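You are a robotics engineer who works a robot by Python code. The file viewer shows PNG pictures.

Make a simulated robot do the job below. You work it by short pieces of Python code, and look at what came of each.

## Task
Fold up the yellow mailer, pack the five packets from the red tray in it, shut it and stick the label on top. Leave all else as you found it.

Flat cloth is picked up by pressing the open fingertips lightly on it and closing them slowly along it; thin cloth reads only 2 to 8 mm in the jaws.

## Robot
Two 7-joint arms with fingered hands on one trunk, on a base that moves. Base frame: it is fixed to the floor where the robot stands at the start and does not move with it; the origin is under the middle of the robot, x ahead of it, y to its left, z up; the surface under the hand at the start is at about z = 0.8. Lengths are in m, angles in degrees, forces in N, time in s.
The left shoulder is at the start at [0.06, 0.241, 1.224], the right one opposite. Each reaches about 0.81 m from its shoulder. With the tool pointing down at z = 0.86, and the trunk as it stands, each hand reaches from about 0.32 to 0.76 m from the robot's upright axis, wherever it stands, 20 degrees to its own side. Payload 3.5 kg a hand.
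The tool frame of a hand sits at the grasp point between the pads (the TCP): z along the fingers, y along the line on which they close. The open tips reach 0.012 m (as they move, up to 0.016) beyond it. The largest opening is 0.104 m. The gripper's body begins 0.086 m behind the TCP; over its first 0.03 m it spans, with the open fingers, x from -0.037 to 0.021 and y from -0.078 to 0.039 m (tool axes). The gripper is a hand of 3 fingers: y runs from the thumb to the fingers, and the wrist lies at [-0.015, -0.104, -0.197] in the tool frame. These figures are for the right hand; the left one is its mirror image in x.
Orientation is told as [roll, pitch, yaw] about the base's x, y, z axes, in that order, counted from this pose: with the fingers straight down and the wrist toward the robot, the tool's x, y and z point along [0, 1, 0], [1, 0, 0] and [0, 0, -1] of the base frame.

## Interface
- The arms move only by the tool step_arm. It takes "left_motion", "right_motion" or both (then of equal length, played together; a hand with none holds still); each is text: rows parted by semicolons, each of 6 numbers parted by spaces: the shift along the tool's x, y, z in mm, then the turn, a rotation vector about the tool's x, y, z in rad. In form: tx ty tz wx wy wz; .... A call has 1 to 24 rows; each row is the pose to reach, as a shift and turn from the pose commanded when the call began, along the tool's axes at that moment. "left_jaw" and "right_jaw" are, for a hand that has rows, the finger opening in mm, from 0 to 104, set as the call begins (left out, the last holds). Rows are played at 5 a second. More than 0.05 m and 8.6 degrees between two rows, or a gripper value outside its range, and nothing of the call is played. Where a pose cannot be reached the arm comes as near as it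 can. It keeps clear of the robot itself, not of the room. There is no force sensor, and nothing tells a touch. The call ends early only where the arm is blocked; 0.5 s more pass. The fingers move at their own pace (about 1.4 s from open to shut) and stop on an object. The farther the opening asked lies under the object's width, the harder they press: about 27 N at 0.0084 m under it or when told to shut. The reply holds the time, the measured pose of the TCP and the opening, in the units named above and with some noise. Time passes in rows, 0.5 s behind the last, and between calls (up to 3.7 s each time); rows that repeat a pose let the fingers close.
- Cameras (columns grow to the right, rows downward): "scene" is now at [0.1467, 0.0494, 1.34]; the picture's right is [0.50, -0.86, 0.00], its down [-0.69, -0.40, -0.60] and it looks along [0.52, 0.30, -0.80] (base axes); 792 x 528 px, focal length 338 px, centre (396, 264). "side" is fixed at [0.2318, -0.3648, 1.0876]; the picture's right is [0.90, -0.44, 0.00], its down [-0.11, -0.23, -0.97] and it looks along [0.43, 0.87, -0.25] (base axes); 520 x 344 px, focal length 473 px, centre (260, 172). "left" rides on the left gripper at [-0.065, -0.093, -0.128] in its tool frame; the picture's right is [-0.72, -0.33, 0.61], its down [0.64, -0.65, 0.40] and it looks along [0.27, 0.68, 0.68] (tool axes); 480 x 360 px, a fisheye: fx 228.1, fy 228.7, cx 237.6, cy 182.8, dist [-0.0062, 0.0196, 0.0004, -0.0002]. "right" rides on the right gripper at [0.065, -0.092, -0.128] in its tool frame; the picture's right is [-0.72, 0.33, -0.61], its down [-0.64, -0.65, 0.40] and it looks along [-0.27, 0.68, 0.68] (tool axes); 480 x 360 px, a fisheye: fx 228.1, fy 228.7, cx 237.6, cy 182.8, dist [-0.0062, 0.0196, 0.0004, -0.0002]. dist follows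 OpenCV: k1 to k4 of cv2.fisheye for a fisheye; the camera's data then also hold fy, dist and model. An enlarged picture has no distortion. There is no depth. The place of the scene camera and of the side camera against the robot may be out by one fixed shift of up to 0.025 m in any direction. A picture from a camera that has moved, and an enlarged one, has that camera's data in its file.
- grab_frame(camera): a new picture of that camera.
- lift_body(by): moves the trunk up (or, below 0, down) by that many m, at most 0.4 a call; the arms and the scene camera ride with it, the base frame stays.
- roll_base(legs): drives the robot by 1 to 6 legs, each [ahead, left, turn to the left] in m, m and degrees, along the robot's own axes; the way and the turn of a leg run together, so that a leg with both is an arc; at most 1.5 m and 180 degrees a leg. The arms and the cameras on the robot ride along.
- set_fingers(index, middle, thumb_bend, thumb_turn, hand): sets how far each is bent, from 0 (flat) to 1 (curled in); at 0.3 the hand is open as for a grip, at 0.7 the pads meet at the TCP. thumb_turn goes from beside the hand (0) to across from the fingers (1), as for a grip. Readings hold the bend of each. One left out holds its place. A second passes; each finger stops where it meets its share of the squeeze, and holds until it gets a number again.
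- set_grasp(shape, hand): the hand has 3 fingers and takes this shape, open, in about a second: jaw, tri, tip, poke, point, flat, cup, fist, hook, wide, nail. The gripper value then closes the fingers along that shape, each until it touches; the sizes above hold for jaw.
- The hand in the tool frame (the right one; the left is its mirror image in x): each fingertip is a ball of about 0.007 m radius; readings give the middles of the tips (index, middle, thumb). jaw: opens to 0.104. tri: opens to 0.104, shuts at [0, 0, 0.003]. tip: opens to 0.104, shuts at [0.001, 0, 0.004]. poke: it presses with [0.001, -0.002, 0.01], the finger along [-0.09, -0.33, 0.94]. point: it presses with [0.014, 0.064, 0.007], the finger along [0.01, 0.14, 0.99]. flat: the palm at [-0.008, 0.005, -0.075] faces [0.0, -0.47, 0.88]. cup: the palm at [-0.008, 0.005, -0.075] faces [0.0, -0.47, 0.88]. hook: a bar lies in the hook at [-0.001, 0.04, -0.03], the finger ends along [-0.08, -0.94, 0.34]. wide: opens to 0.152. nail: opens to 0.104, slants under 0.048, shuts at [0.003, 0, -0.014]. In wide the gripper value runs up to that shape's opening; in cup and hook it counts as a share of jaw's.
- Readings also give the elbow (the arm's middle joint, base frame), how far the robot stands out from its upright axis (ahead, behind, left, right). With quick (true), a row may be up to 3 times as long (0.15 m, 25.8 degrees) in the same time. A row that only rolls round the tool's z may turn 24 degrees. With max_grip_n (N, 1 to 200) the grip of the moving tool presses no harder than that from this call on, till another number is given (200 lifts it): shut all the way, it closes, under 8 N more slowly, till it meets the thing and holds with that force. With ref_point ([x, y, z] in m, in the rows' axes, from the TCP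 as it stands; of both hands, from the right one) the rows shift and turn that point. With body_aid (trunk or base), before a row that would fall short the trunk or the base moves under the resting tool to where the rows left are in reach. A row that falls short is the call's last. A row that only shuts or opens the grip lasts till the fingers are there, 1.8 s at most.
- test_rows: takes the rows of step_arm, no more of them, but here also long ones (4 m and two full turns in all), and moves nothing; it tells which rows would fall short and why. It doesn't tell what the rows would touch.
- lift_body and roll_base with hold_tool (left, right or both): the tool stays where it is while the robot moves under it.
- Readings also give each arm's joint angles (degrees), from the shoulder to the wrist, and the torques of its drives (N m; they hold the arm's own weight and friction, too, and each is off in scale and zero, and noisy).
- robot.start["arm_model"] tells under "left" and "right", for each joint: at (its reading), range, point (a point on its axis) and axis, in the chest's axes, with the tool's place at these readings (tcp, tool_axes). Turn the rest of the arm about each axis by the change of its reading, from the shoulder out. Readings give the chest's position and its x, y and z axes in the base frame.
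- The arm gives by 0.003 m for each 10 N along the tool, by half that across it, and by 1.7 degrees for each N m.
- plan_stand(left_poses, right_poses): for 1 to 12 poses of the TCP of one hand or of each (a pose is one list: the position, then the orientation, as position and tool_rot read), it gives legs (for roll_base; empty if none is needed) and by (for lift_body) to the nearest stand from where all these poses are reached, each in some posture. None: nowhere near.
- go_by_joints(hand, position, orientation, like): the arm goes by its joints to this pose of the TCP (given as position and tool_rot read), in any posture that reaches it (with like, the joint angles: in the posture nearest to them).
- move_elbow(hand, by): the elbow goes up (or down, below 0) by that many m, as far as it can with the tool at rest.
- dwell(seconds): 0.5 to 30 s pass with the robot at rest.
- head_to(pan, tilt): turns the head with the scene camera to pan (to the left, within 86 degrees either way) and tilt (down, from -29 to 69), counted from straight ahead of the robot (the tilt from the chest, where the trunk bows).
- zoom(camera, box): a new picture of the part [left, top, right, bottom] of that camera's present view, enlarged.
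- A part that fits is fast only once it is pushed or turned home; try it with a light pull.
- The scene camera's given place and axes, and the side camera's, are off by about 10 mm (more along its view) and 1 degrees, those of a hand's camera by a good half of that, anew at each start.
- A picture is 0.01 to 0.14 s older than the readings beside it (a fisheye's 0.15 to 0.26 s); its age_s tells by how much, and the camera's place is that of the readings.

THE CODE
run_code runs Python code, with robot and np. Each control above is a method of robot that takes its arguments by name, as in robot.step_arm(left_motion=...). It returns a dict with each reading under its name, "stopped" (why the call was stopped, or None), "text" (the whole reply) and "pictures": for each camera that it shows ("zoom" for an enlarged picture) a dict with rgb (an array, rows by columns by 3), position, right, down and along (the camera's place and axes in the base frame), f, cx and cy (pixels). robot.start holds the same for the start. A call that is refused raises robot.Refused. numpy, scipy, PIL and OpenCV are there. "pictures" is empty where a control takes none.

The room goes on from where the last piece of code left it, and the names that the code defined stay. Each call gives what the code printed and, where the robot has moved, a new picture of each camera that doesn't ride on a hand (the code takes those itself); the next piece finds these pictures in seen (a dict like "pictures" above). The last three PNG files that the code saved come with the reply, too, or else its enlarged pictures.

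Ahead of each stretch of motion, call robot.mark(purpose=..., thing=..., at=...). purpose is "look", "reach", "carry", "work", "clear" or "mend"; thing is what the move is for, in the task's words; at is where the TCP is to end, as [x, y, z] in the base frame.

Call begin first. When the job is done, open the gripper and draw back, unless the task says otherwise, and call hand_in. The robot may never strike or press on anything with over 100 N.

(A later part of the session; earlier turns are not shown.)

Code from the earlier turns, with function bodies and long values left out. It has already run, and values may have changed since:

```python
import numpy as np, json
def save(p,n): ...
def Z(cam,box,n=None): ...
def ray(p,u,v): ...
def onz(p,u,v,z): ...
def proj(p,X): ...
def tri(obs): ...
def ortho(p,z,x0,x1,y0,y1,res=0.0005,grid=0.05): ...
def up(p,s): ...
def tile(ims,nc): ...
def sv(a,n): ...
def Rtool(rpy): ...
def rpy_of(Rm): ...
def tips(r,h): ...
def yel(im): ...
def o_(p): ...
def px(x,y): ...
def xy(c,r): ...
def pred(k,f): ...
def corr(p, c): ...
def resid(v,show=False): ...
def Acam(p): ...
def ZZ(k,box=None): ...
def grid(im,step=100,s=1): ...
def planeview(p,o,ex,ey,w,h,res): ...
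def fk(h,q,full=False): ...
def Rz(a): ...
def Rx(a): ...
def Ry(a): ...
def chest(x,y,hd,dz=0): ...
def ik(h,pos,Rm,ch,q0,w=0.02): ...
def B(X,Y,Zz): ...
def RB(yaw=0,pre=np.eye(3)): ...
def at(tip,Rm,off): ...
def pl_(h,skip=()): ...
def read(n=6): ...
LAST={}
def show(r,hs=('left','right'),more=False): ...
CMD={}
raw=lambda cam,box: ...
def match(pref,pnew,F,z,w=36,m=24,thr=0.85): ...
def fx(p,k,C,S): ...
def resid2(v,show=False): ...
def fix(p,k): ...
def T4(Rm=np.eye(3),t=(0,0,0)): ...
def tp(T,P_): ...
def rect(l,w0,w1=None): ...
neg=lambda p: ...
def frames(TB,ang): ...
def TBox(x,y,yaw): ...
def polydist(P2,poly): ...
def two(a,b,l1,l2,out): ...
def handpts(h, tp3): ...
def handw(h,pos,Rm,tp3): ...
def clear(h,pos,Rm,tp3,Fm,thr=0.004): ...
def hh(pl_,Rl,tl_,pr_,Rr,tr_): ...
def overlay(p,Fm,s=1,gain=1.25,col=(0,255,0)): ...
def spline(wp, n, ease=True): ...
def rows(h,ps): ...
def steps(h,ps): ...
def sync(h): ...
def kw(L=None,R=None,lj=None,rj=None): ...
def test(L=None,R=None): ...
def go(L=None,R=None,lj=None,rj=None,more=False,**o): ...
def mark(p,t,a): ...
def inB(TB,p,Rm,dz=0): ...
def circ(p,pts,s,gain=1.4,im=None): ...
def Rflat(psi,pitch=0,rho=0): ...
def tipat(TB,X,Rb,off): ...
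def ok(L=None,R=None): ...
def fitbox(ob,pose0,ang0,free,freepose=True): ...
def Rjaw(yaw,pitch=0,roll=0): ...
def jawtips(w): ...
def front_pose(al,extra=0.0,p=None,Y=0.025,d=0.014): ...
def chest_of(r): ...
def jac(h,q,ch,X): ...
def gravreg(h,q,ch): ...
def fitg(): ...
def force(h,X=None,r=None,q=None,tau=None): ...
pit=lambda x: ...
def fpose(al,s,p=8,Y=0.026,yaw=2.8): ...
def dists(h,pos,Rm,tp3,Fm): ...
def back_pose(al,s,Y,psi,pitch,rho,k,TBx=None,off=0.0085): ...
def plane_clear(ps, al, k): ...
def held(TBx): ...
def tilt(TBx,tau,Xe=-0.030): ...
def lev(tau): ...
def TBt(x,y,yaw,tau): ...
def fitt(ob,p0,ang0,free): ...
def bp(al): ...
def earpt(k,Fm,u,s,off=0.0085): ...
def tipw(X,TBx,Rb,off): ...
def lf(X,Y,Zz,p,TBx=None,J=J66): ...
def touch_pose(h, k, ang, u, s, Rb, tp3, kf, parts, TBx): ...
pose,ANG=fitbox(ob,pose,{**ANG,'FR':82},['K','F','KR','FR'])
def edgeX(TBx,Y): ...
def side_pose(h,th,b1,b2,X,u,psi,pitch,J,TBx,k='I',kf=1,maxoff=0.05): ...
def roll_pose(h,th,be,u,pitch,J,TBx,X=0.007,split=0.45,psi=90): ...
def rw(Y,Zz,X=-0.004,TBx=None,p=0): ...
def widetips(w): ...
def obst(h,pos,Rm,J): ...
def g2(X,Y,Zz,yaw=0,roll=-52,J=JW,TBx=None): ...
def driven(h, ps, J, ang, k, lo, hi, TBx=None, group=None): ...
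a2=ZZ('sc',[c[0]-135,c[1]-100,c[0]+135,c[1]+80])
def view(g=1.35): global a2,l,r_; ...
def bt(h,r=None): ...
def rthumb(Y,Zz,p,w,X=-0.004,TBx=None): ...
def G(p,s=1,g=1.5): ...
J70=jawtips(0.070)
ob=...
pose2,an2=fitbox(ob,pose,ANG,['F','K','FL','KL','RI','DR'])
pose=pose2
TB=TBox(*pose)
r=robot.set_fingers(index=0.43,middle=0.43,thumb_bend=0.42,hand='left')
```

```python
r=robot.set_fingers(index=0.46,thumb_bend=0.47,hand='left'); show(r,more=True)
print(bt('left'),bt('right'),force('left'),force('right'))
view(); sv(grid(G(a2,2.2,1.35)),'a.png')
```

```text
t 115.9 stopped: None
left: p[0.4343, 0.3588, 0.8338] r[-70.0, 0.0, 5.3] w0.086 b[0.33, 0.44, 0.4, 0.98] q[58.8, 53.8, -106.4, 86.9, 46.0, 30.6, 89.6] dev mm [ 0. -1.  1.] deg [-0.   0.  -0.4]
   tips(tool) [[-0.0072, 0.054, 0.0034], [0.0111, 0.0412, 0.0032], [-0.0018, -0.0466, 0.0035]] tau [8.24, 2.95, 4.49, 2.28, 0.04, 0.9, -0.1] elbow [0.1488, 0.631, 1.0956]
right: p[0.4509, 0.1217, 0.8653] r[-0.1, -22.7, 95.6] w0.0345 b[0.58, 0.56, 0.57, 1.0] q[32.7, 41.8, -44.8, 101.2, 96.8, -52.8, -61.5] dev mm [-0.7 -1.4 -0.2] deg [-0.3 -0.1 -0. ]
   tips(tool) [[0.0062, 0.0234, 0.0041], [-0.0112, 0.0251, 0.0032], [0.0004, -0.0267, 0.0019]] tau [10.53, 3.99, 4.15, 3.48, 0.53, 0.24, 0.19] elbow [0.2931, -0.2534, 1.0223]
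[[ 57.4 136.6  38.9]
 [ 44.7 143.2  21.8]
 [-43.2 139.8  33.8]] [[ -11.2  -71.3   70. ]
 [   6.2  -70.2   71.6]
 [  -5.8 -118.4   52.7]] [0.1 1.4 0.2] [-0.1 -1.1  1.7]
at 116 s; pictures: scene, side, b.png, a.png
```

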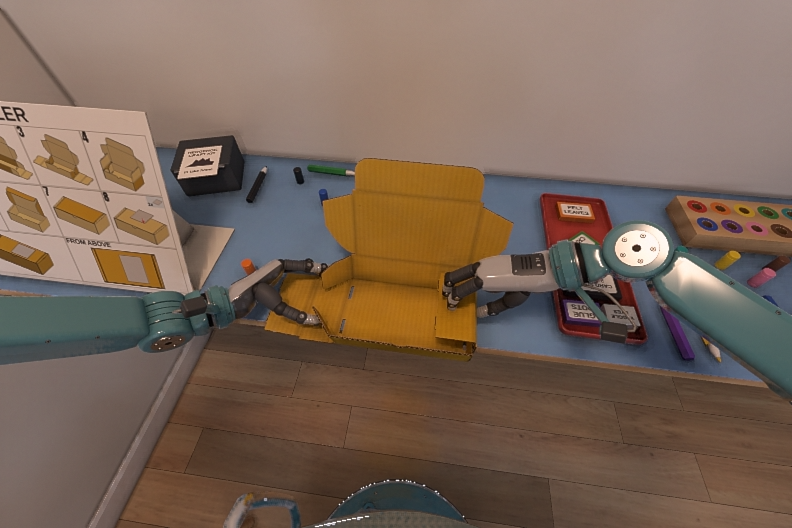

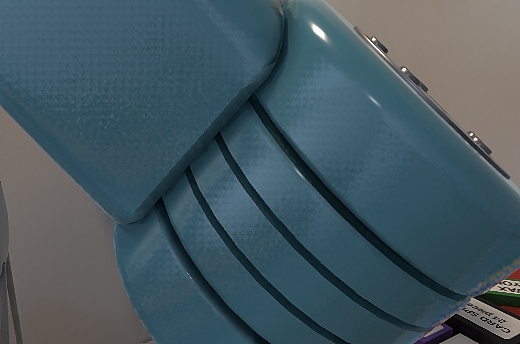

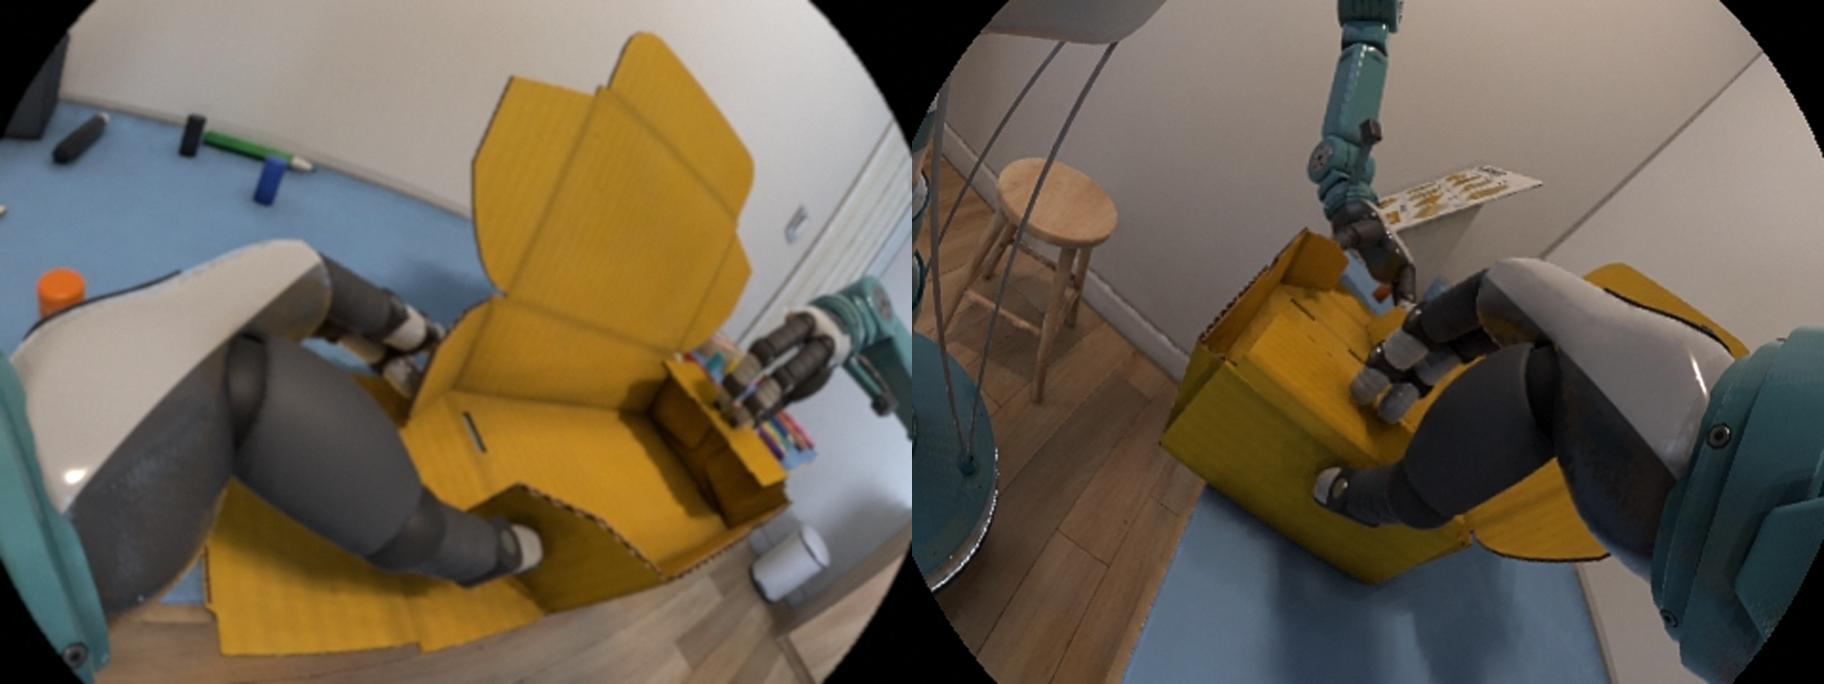

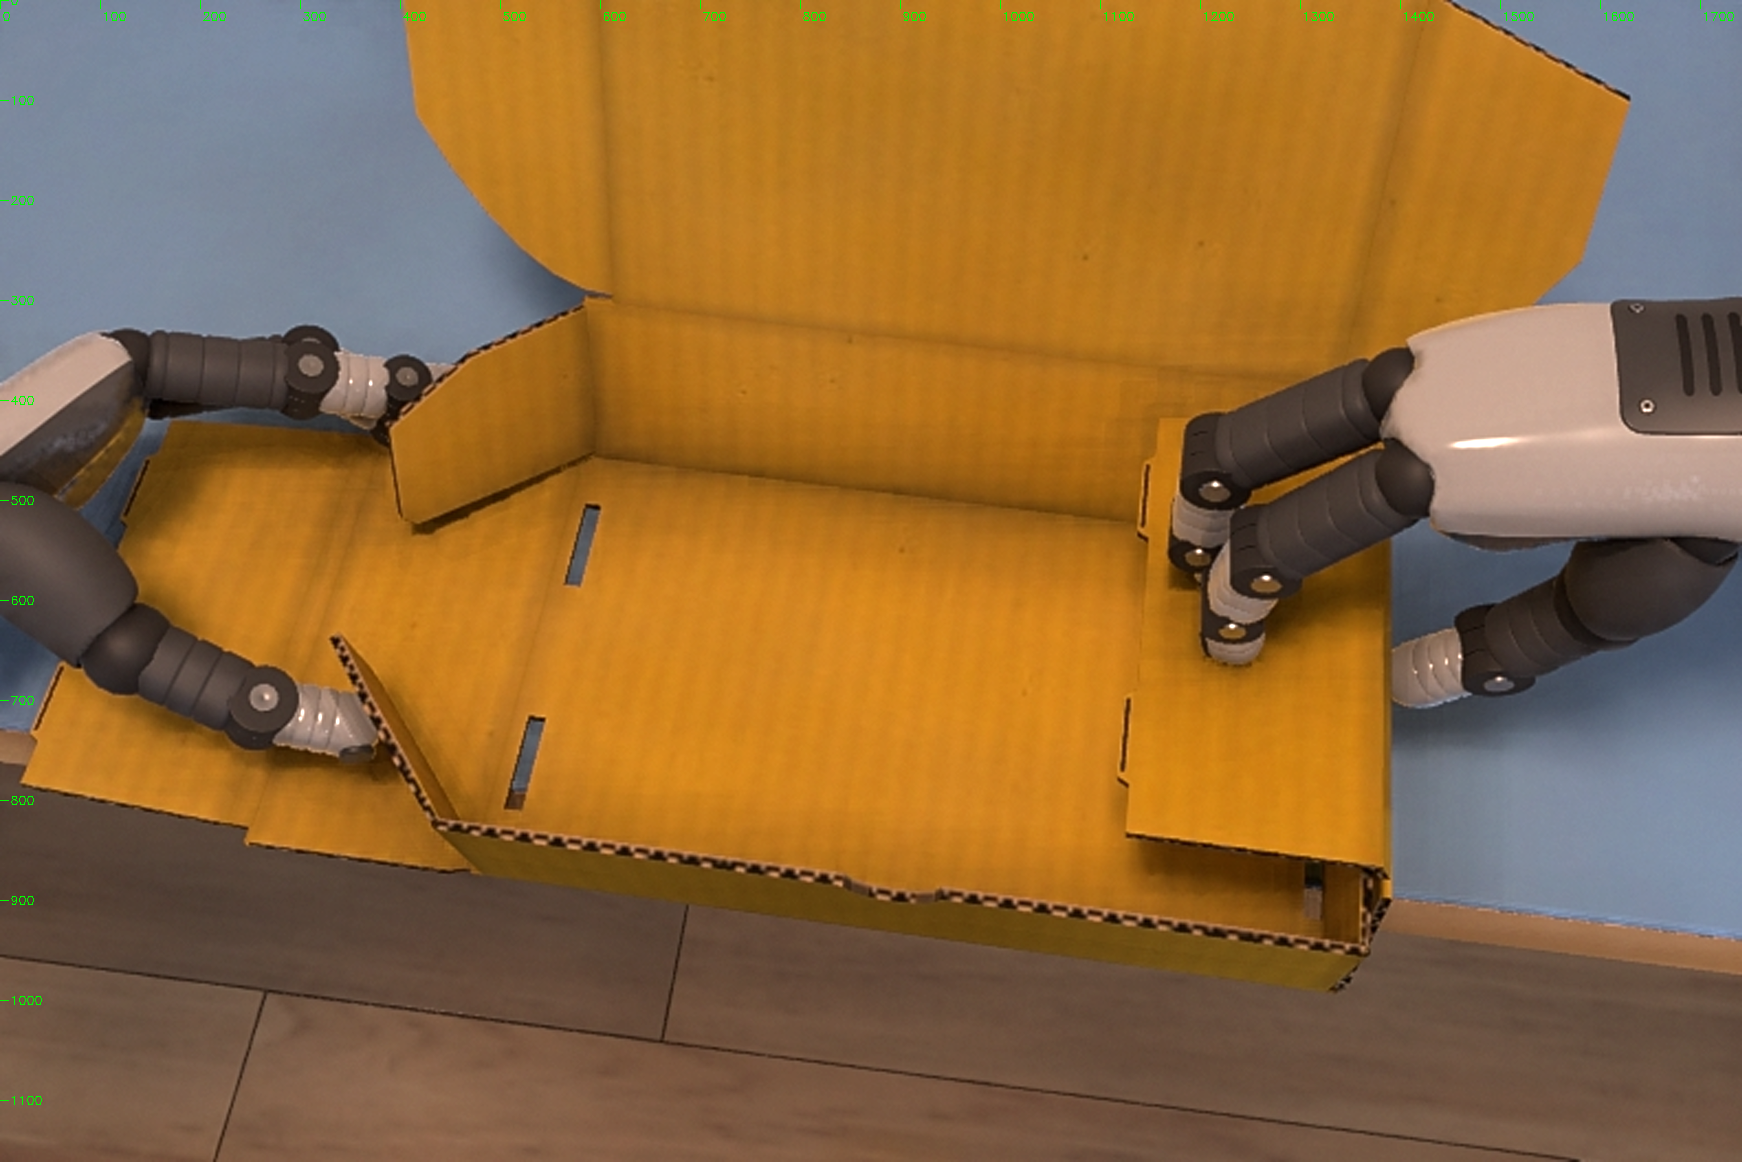

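```python
pB=g2(-0.001,0.098,0.034,0,-70,J70)
L=spline([CMD['left'],pB],6)
mark('work','left ears of the yellow mailer',pB[0])
r=go(L,None,lj=64,max_grip_n=200,more=True)
print(bt('left'),bt('right'),force('left'),force('right'))
view(); sv(grid(G(a2,2.2,1.35)),'a.png')
```

```text
t 117.6 stopped: None
left: p[0.435, 0.3176, 0.8343] r[-69.9, 0.0, 5.8] w0.0544 b[0.46, 0.49, 0.54, 1.0] q[53.4, 51.5, -99.3, 91.4, 51.6, 23.5, 80.6] dev mm [ 0.2 -0.1  1.5] deg [ 0.1  0.  -0.3]
   tips(tool) [[-0.0052, 0.0367, 0.0045], [0.0106, 0.0351, 0.0031], [0.0004, -0.028, 0.0015]] tau [7.98, 2.17, 4.52, 3.14, -0.06, 0.92, -0.07] elbow [0.1479, 0.6236, 1.0781]
right: p[0.4523, 0.1215, 0.8654] r[-0.1, -22.6, 95.7] w0.0347 b[0.58, 0.56, 0.56, 1.0] q[32.7, 41.9, -44.8, 101.3, 96.7, -52.9, -61.4] dev mm [ 0.7 -1.6 -0.1] deg [-0.4 -0.1  0.1]
   tips(tool) [[0.0062, 0.0234, 0.0041], [-0.0112, 0.0251, 0.0032], [-0.0012, -0.0269, 0.0029]] tau [10.91, 2.66, 3.78, 3.98, 0.6, 0.41, 0.19] elbow [0.2931, -0.2534, 1.0223]
[[ 36.5  95.8  37.1]
 [ 34.9 102.5  22.8]
 [-28.2 100.9  32.9]] [[  -9.9  -71.6   70.1]
 [   7.5  -70.5   71.6]
 [  -2.8 -118.6   51.9]] [-0.1  2.3  0.3] [-0.1 -3.9  2.3]
at 118 s; pictures: scene, side, b.png, a.png
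```

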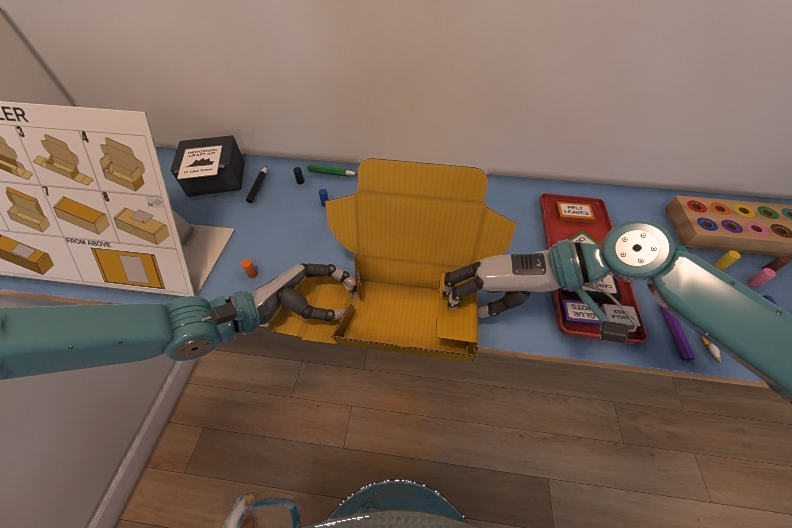

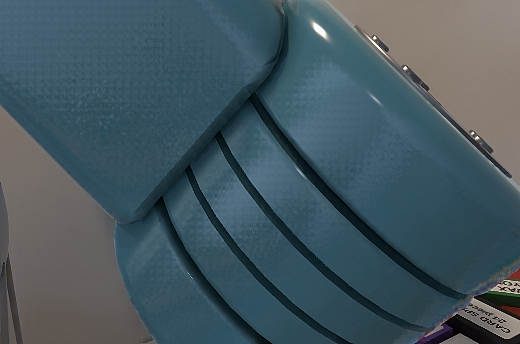

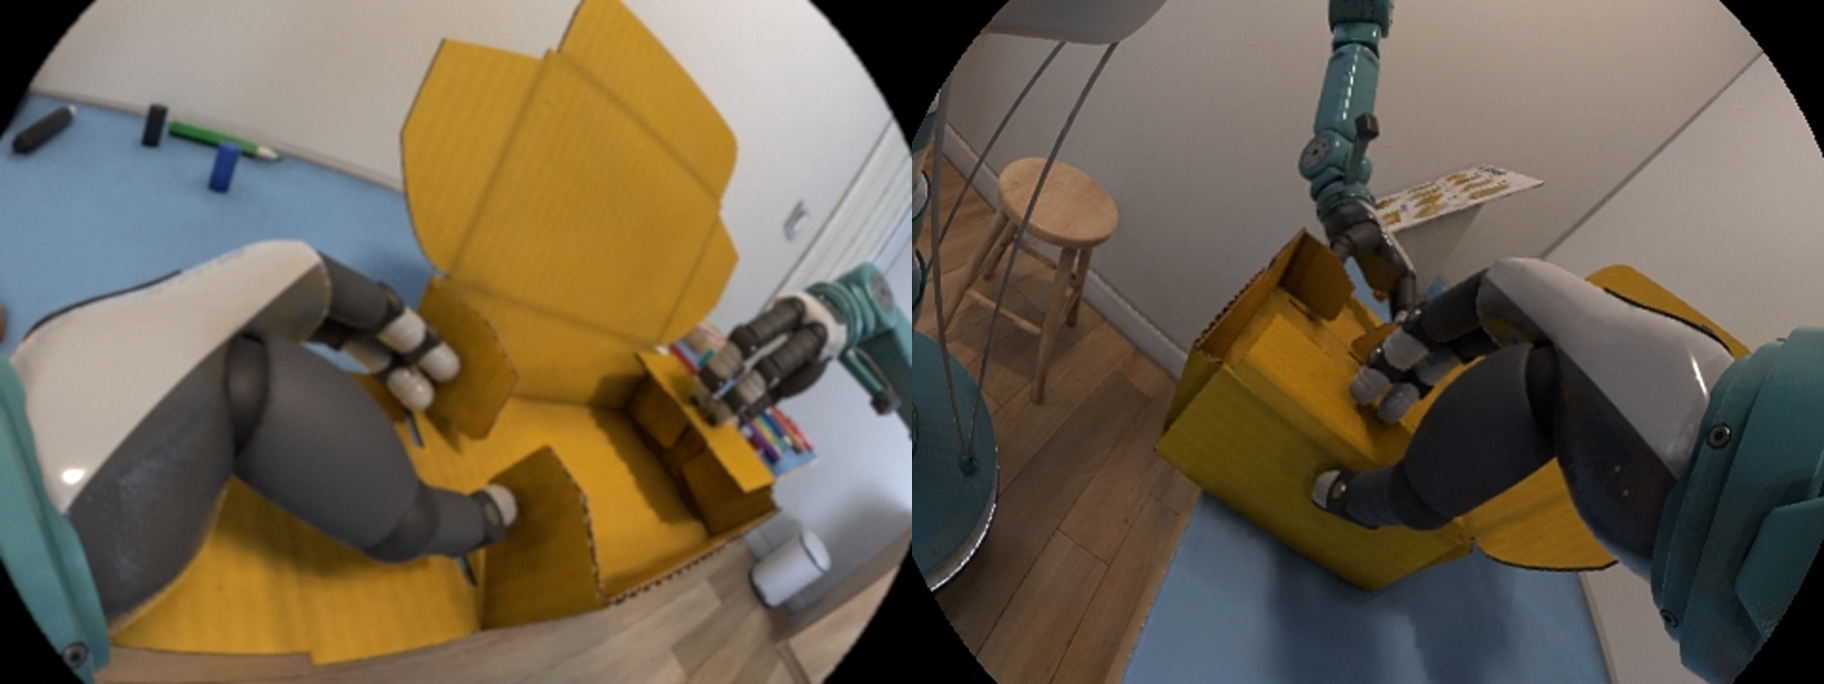

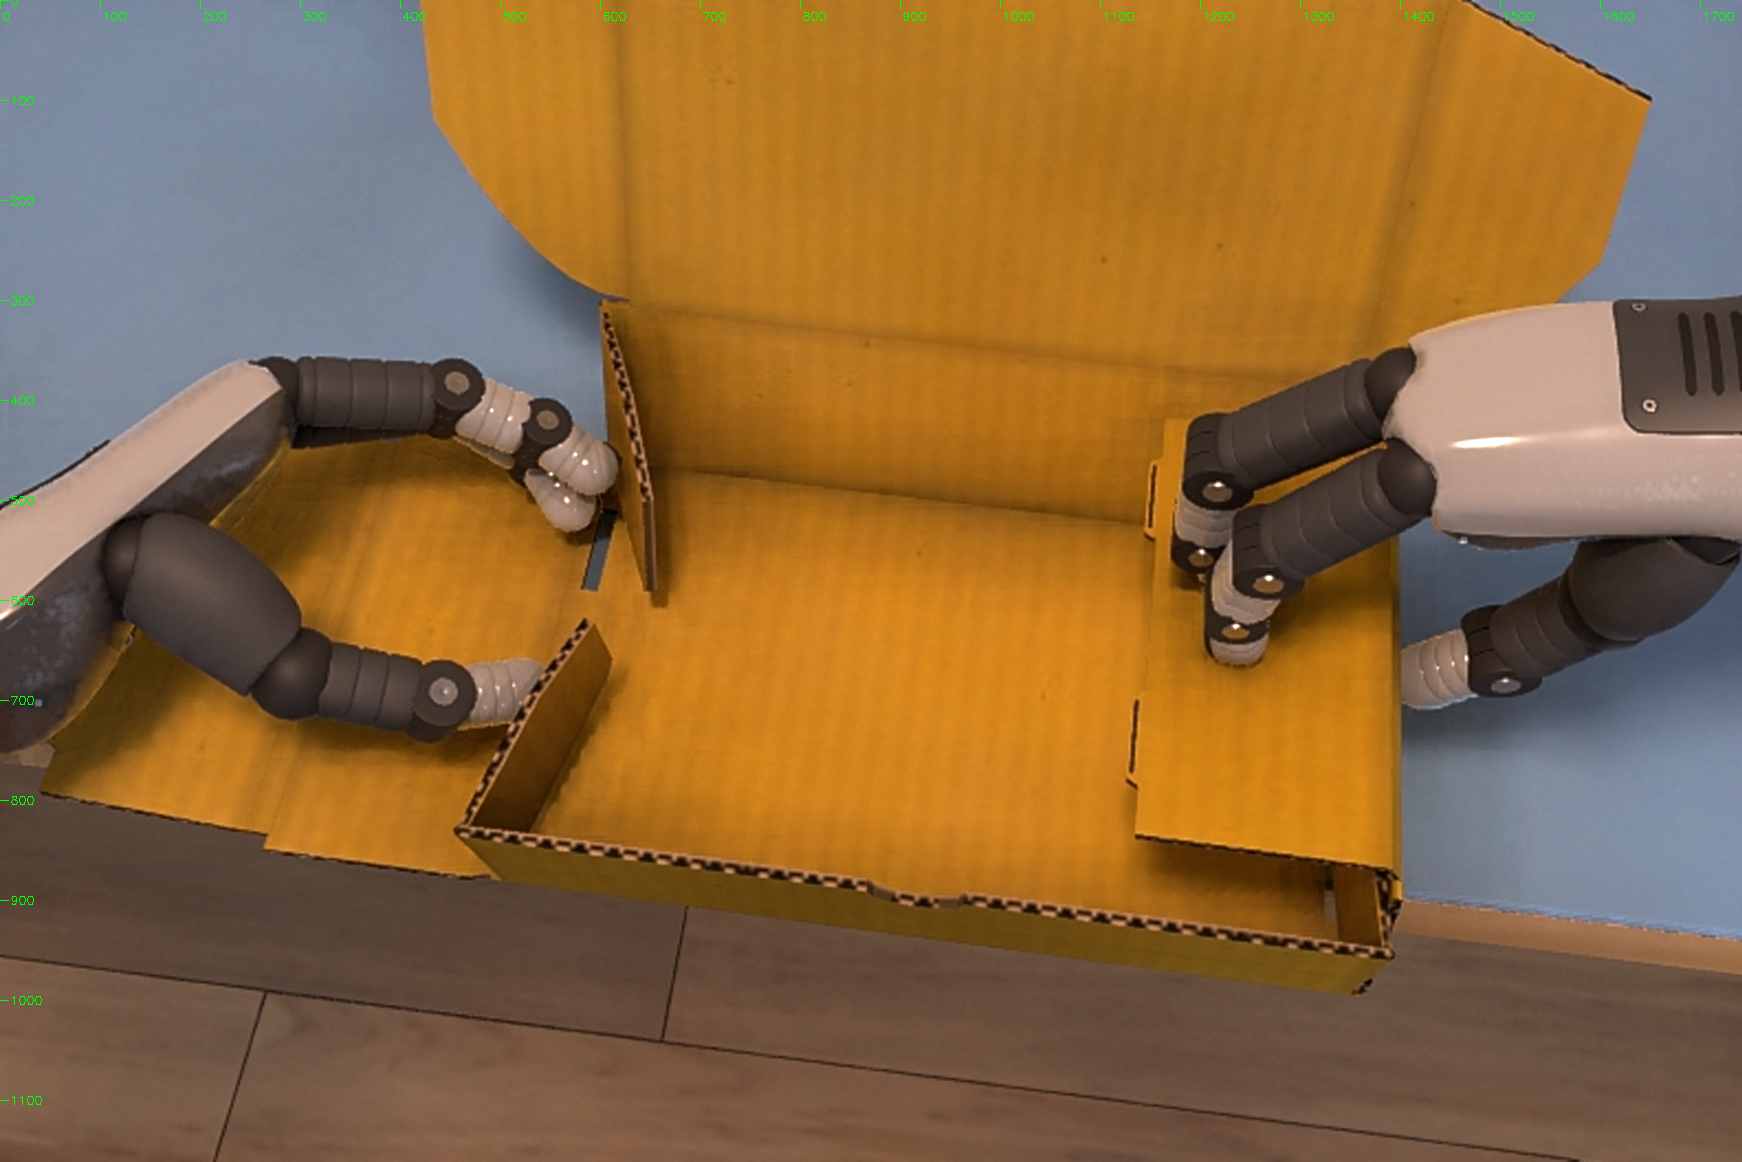

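```python
pC=g2(0.000,0.066,0.034,0,-70,J70)
L=spline([CMD['left'],pC],5)+[pC]
mark('work','left ears of the yellow mailer',pC[0])
r=go(L,None,lj=80,more=True)
print(bt('left'),bt('right'),force('left'),force('right'))
view(); sv(grid(G(a2,2.2,1.35)),'a.png')
```

```text
t 119.5 stopped: None
left: p[0.4397, 0.2875, 0.8341] r[-69.9, 0.0, 5.8] w0.0784 b[0.39, 0.4, 0.4, 0.98] q[49.2, 48.5, -93.5, 92.9, 55.4, 18.5, 74.1] dev mm [0.5 1.5 1.3] deg [ 0.1  0.  -0.3]
   tips(tool) [[-0.0065, 0.0465, 0.0038], [0.0116, 0.0468, 0.0035], [0.0001, -0.0494, 0.0033]] tau [7.5, 2.16, 4.4, 2.79, -0.09, 0.79, -0.09] elbow [0.1504, 0.6111, 1.0585]
right: p[0.4522, 0.122, 0.8653] r[-0.1, -22.7, 95.7] w0.0347 b[0.58, 0.56, 0.56, 1.0] q[32.7, 41.9, -44.8, 101.2, 96.7, -52.8, -61.5] dev mm [ 0.6 -1.1 -0.2] deg [-0.3 -0.1  0.1]
   tips(tool) [[0.0062, 0.0234, 0.0041], [-0.0112, 0.0251, 0.0032], [-0.0012, -0.0269, 0.0029]] tau [10.71, 3.49, 3.62, 3.73, 0.51, 0.3, 0.22] elbow [0.2931, -0.2534, 1.0223]
[[ 47.7  65.5  38.4]
 [ 48.1  72.   21.5]
 [-48.1  68.7  32.4]] [[  -9.9  -71.1   70. ]
 [   7.5  -70.    71.6]
 [  -2.9 -118.1   51.7]] [-0.5  1.6  1.2] [ 0.  -2.5  2.4]
at 120 s; pictures: scene, side, b.png, a.png
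```

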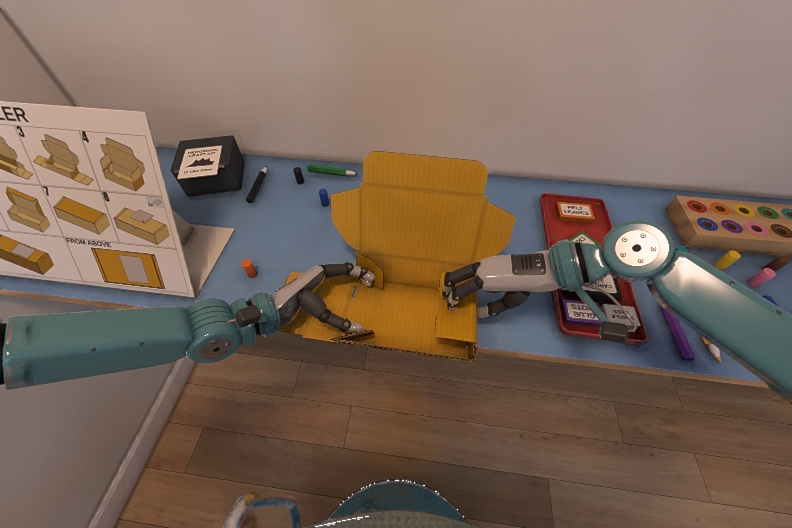

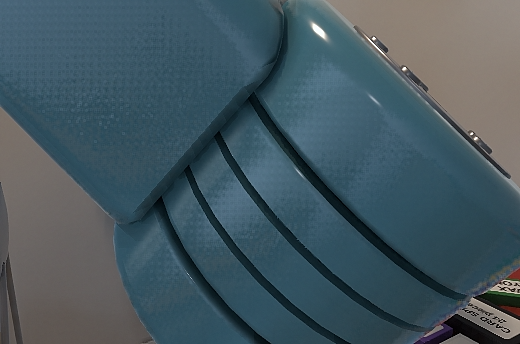

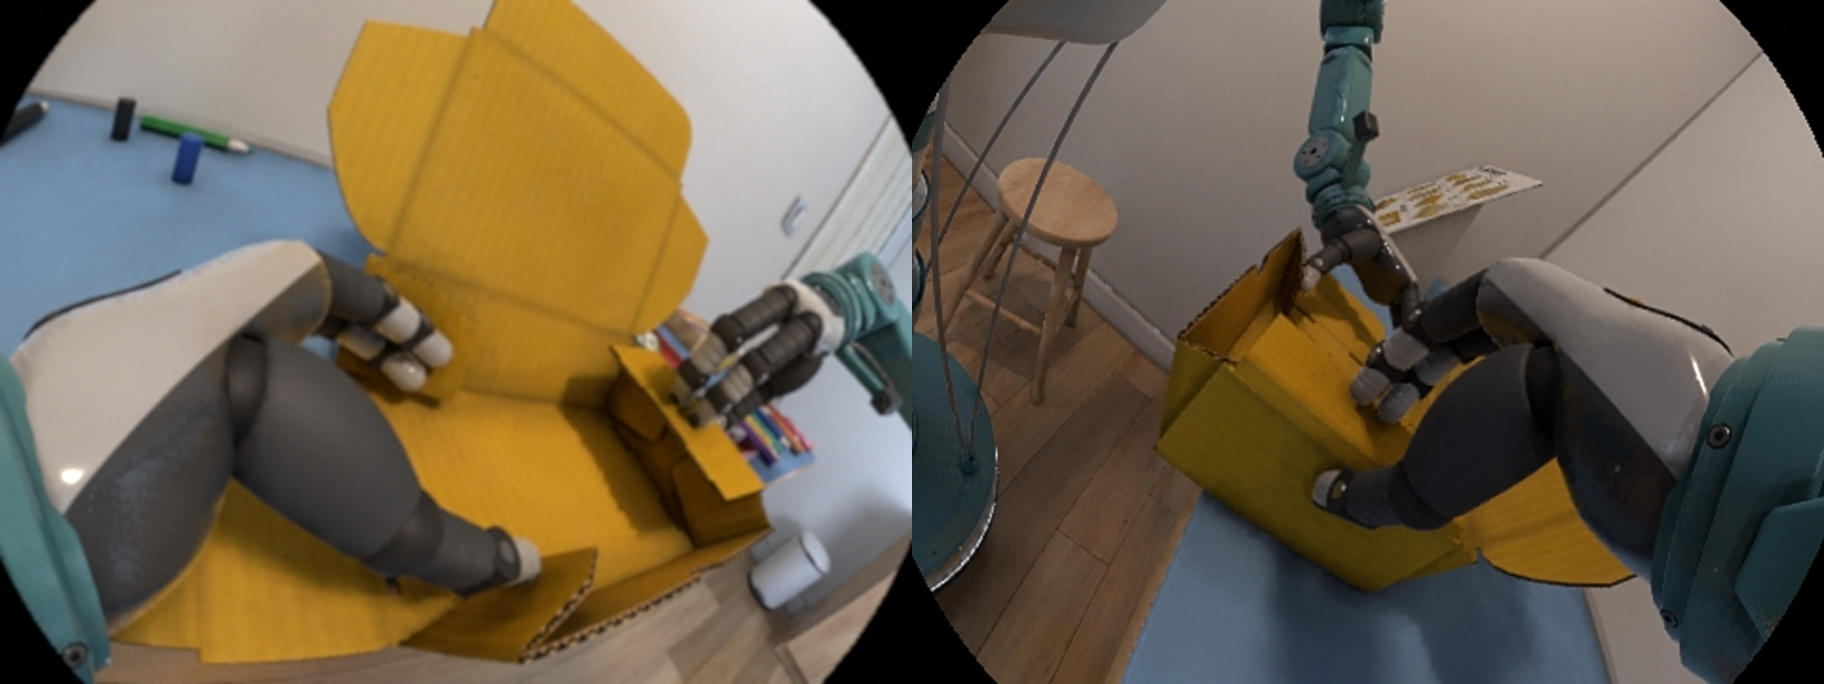

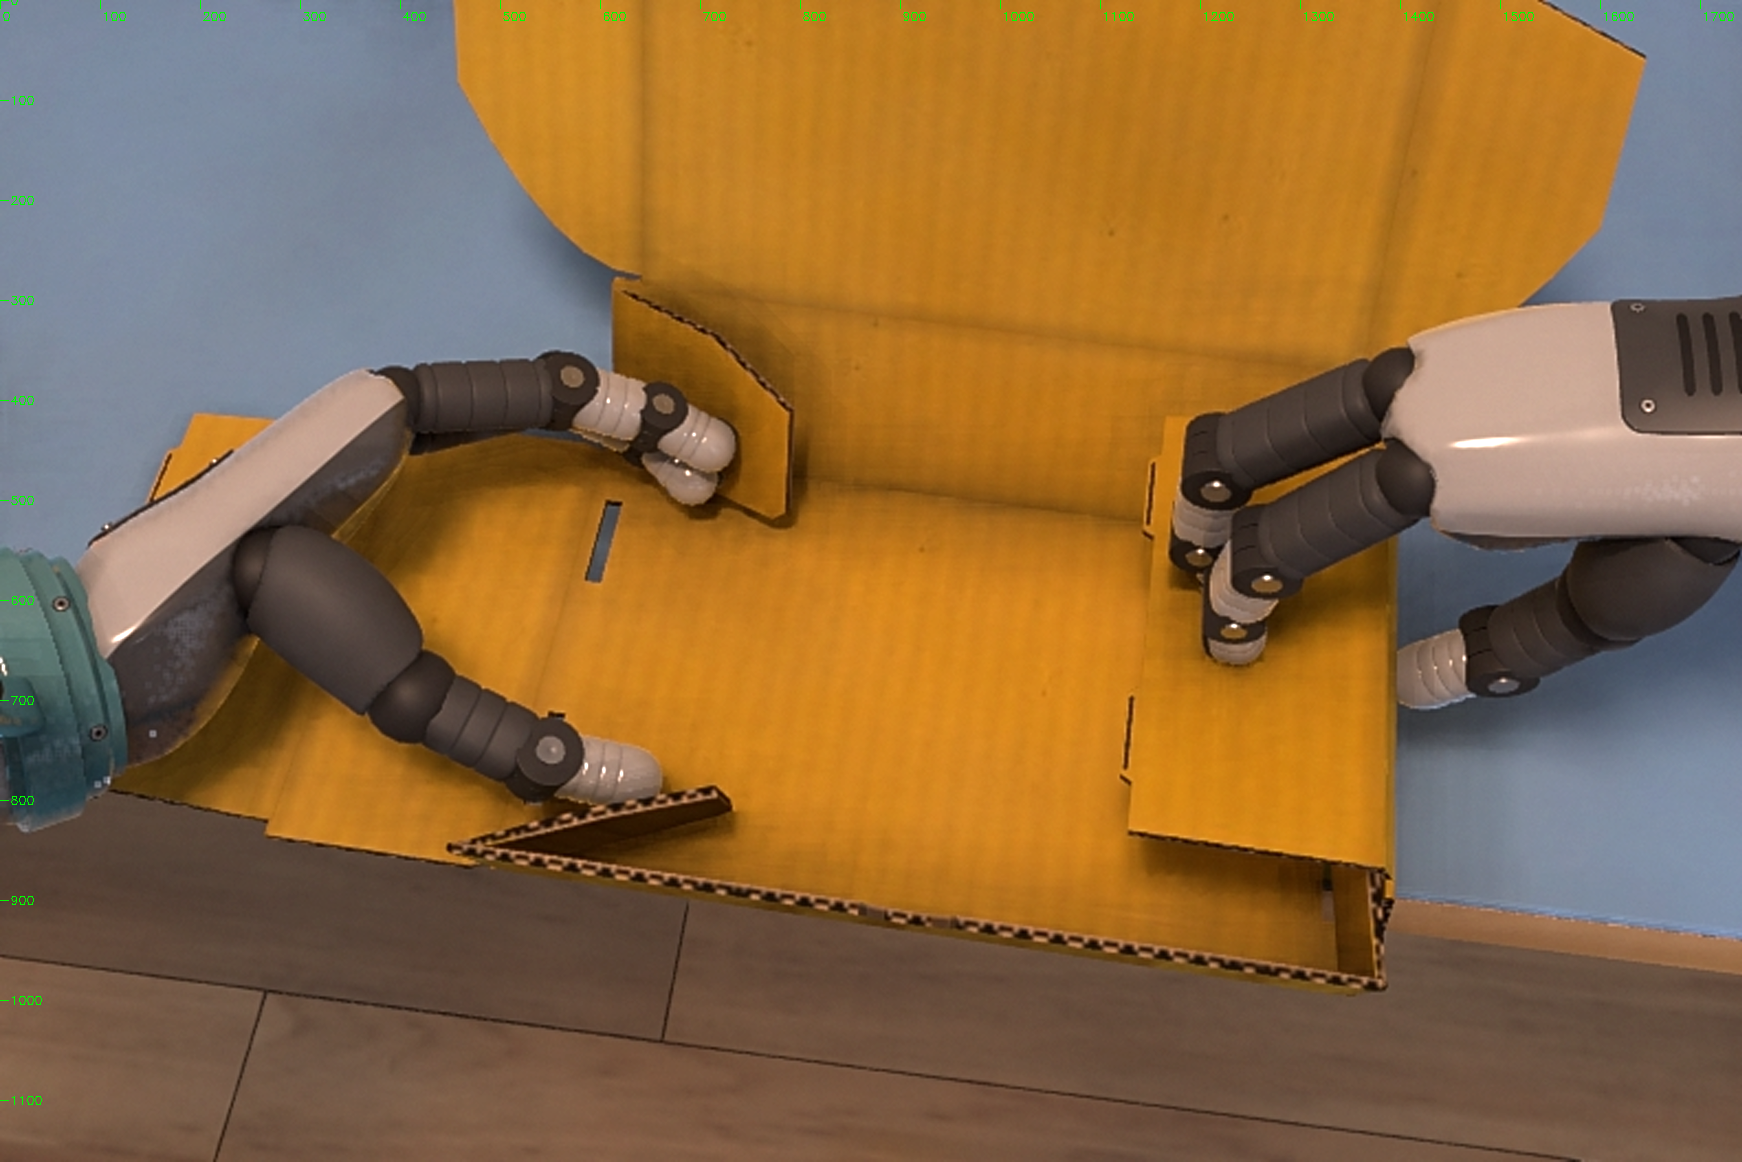

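```python
ob=[(a2,2.2,604,541,'base',(0.0335,0.101)),
(a2,2.2,1383,985,'F',(0.057,0.1045,0)),(a2,2.2,452,848,'F',(0.057,-0.1045,0)),(a2,2.2,616,280,'K',(0.0575,0.1045,0)),
(a2,2.2,1129,831,'RI',(0.0545,-0.058,0)),(a2,2.2,777,518,'KL',(0.055,-0.002,-0.0015)),(a2,2.2,791,411,'KL',(0.0595,-0.04,0)),(a2,2.2,717,791,'FL',(0.0595,0.04,0)),(a2,2.2,1645,58,'DR',(0.0485,0.1)),(a2,2.2,266,835,'LO',(0.057,0.065)),(a2,2.2,459,80,'DL',(0.0485,-0.054)),(a2,2.2,193,414,'LI',(0.0545,-0.058))]
pose2,an2=fitbox(ob,pose,{**ANG,'FL':150,'KL':150},['F','K','FL','KL','RI','DR'])
pose=pose2; ANG.update(an2); TB=TBox(*pose); iT=np.linalg.inv(TB)
print(bt('left'),bt('right'))
```

```text
pose [0.4475 0.2118 4.7744] {'F': 70.0, 'FR': 98.0, 'FL': 158.2, 'K': 69.0, 'lid': -0.6, 'DR': 9.3, 'KR': 98.0, 'KL': 156.3, 'RO': 90.0, 'RS': 45.0, 'RI': 48.2} res [0.2 0.7 0.6 0.5 1.3 1.4 1.3 0.7 1.1 0.7 1.5 1.4]
[[ 45.1  71.1  38.4]
 [ 45.3  77.6  21.5]
 [-50.8  72.1  32.4]] [[  -9.3  -66.8   70. ]
 [   8.   -65.3   71.6]
 [  -1.2 -113.6   51.7]]
at 120 s; pictures: none, as the robot has not moved
```

```python
mark('work','left ears of the yellow mailer',CMD['left'][0])
r=robot.dwell(seconds=3); show(r)
pD=g2(0.0,0.119,0.031,0,-70,J70)
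L=spline([CMD['left'],pD],5)
mark('reach','front and back walls of the yellow mailer',pD[0])
r=go(L,None)
print(bt('left'),bt('right'),force('left'),force('right'))
view(); sv(grid(G(a2,2.2,1.35)),'a.png')
```

```text
t 122.6 stopped: None
left: p[0.4396, 0.2862, 0.8341] r[-69.9, 0.0, 5.8] w0.0789 b[0.4, 0.41, 0.4, 0.99] q[49.1, 48.5, -93.4, 92.9, 55.5, 18.4, 74.0] dev mm [0.4 0.2 1.3] deg [ 0.1  0.  -0.3]
right: p[0.4522, 0.122, 0.8653] r[-0.1, -22.7, 95.7] w0.0349 b[0.58, 0.56, 0.56, 1.0] q[32.7, 41.8, -44.8, 101.2, 96.7, -52.8, -61.5] dev mm [ 0.6 -1.1 -0.2] deg [-0.3 -0.1  0.1]
t 123.9 stopped: None
left: p[0.4378, 0.3345, 0.8295] r[-69.9, 0.1, 4.7] w0.0768 b[0.39, 0.4, 0.41, 0.99] q[56.8, 51.5, -103.6, 87.8, 47.1, 27.4, 87.1] dev mm [-0.  -0.  -0.3] deg [ 0.1  0.1 -0.1]
right: p[0.452, 0.123, 0.8647] r[-0.1, -22.7, 95.7] w0.0346 b[0.58, 0.56, 0.56, 1.0] q[32.7, 41.8, -44.8, 101.2, 96.8, -52.8, -61.5] dev mm [ 0.4 -0.1 -0.8] deg [-0.3 -0.1  0.1]
[[ 47.8 117.1  33. ]
 [ 47.1 123.1  17.7]
 [-46.8 120.3  27.8]] [[  -9.5  -65.8   69.4]
 [   7.9  -64.3   71. ]
 [  -1.9 -112.6   50.7]] [-0.2  0.2  0.2] [-0.3 -2.   2.5]
at 124 s; pictures: scene, side, b.png, a.png
```

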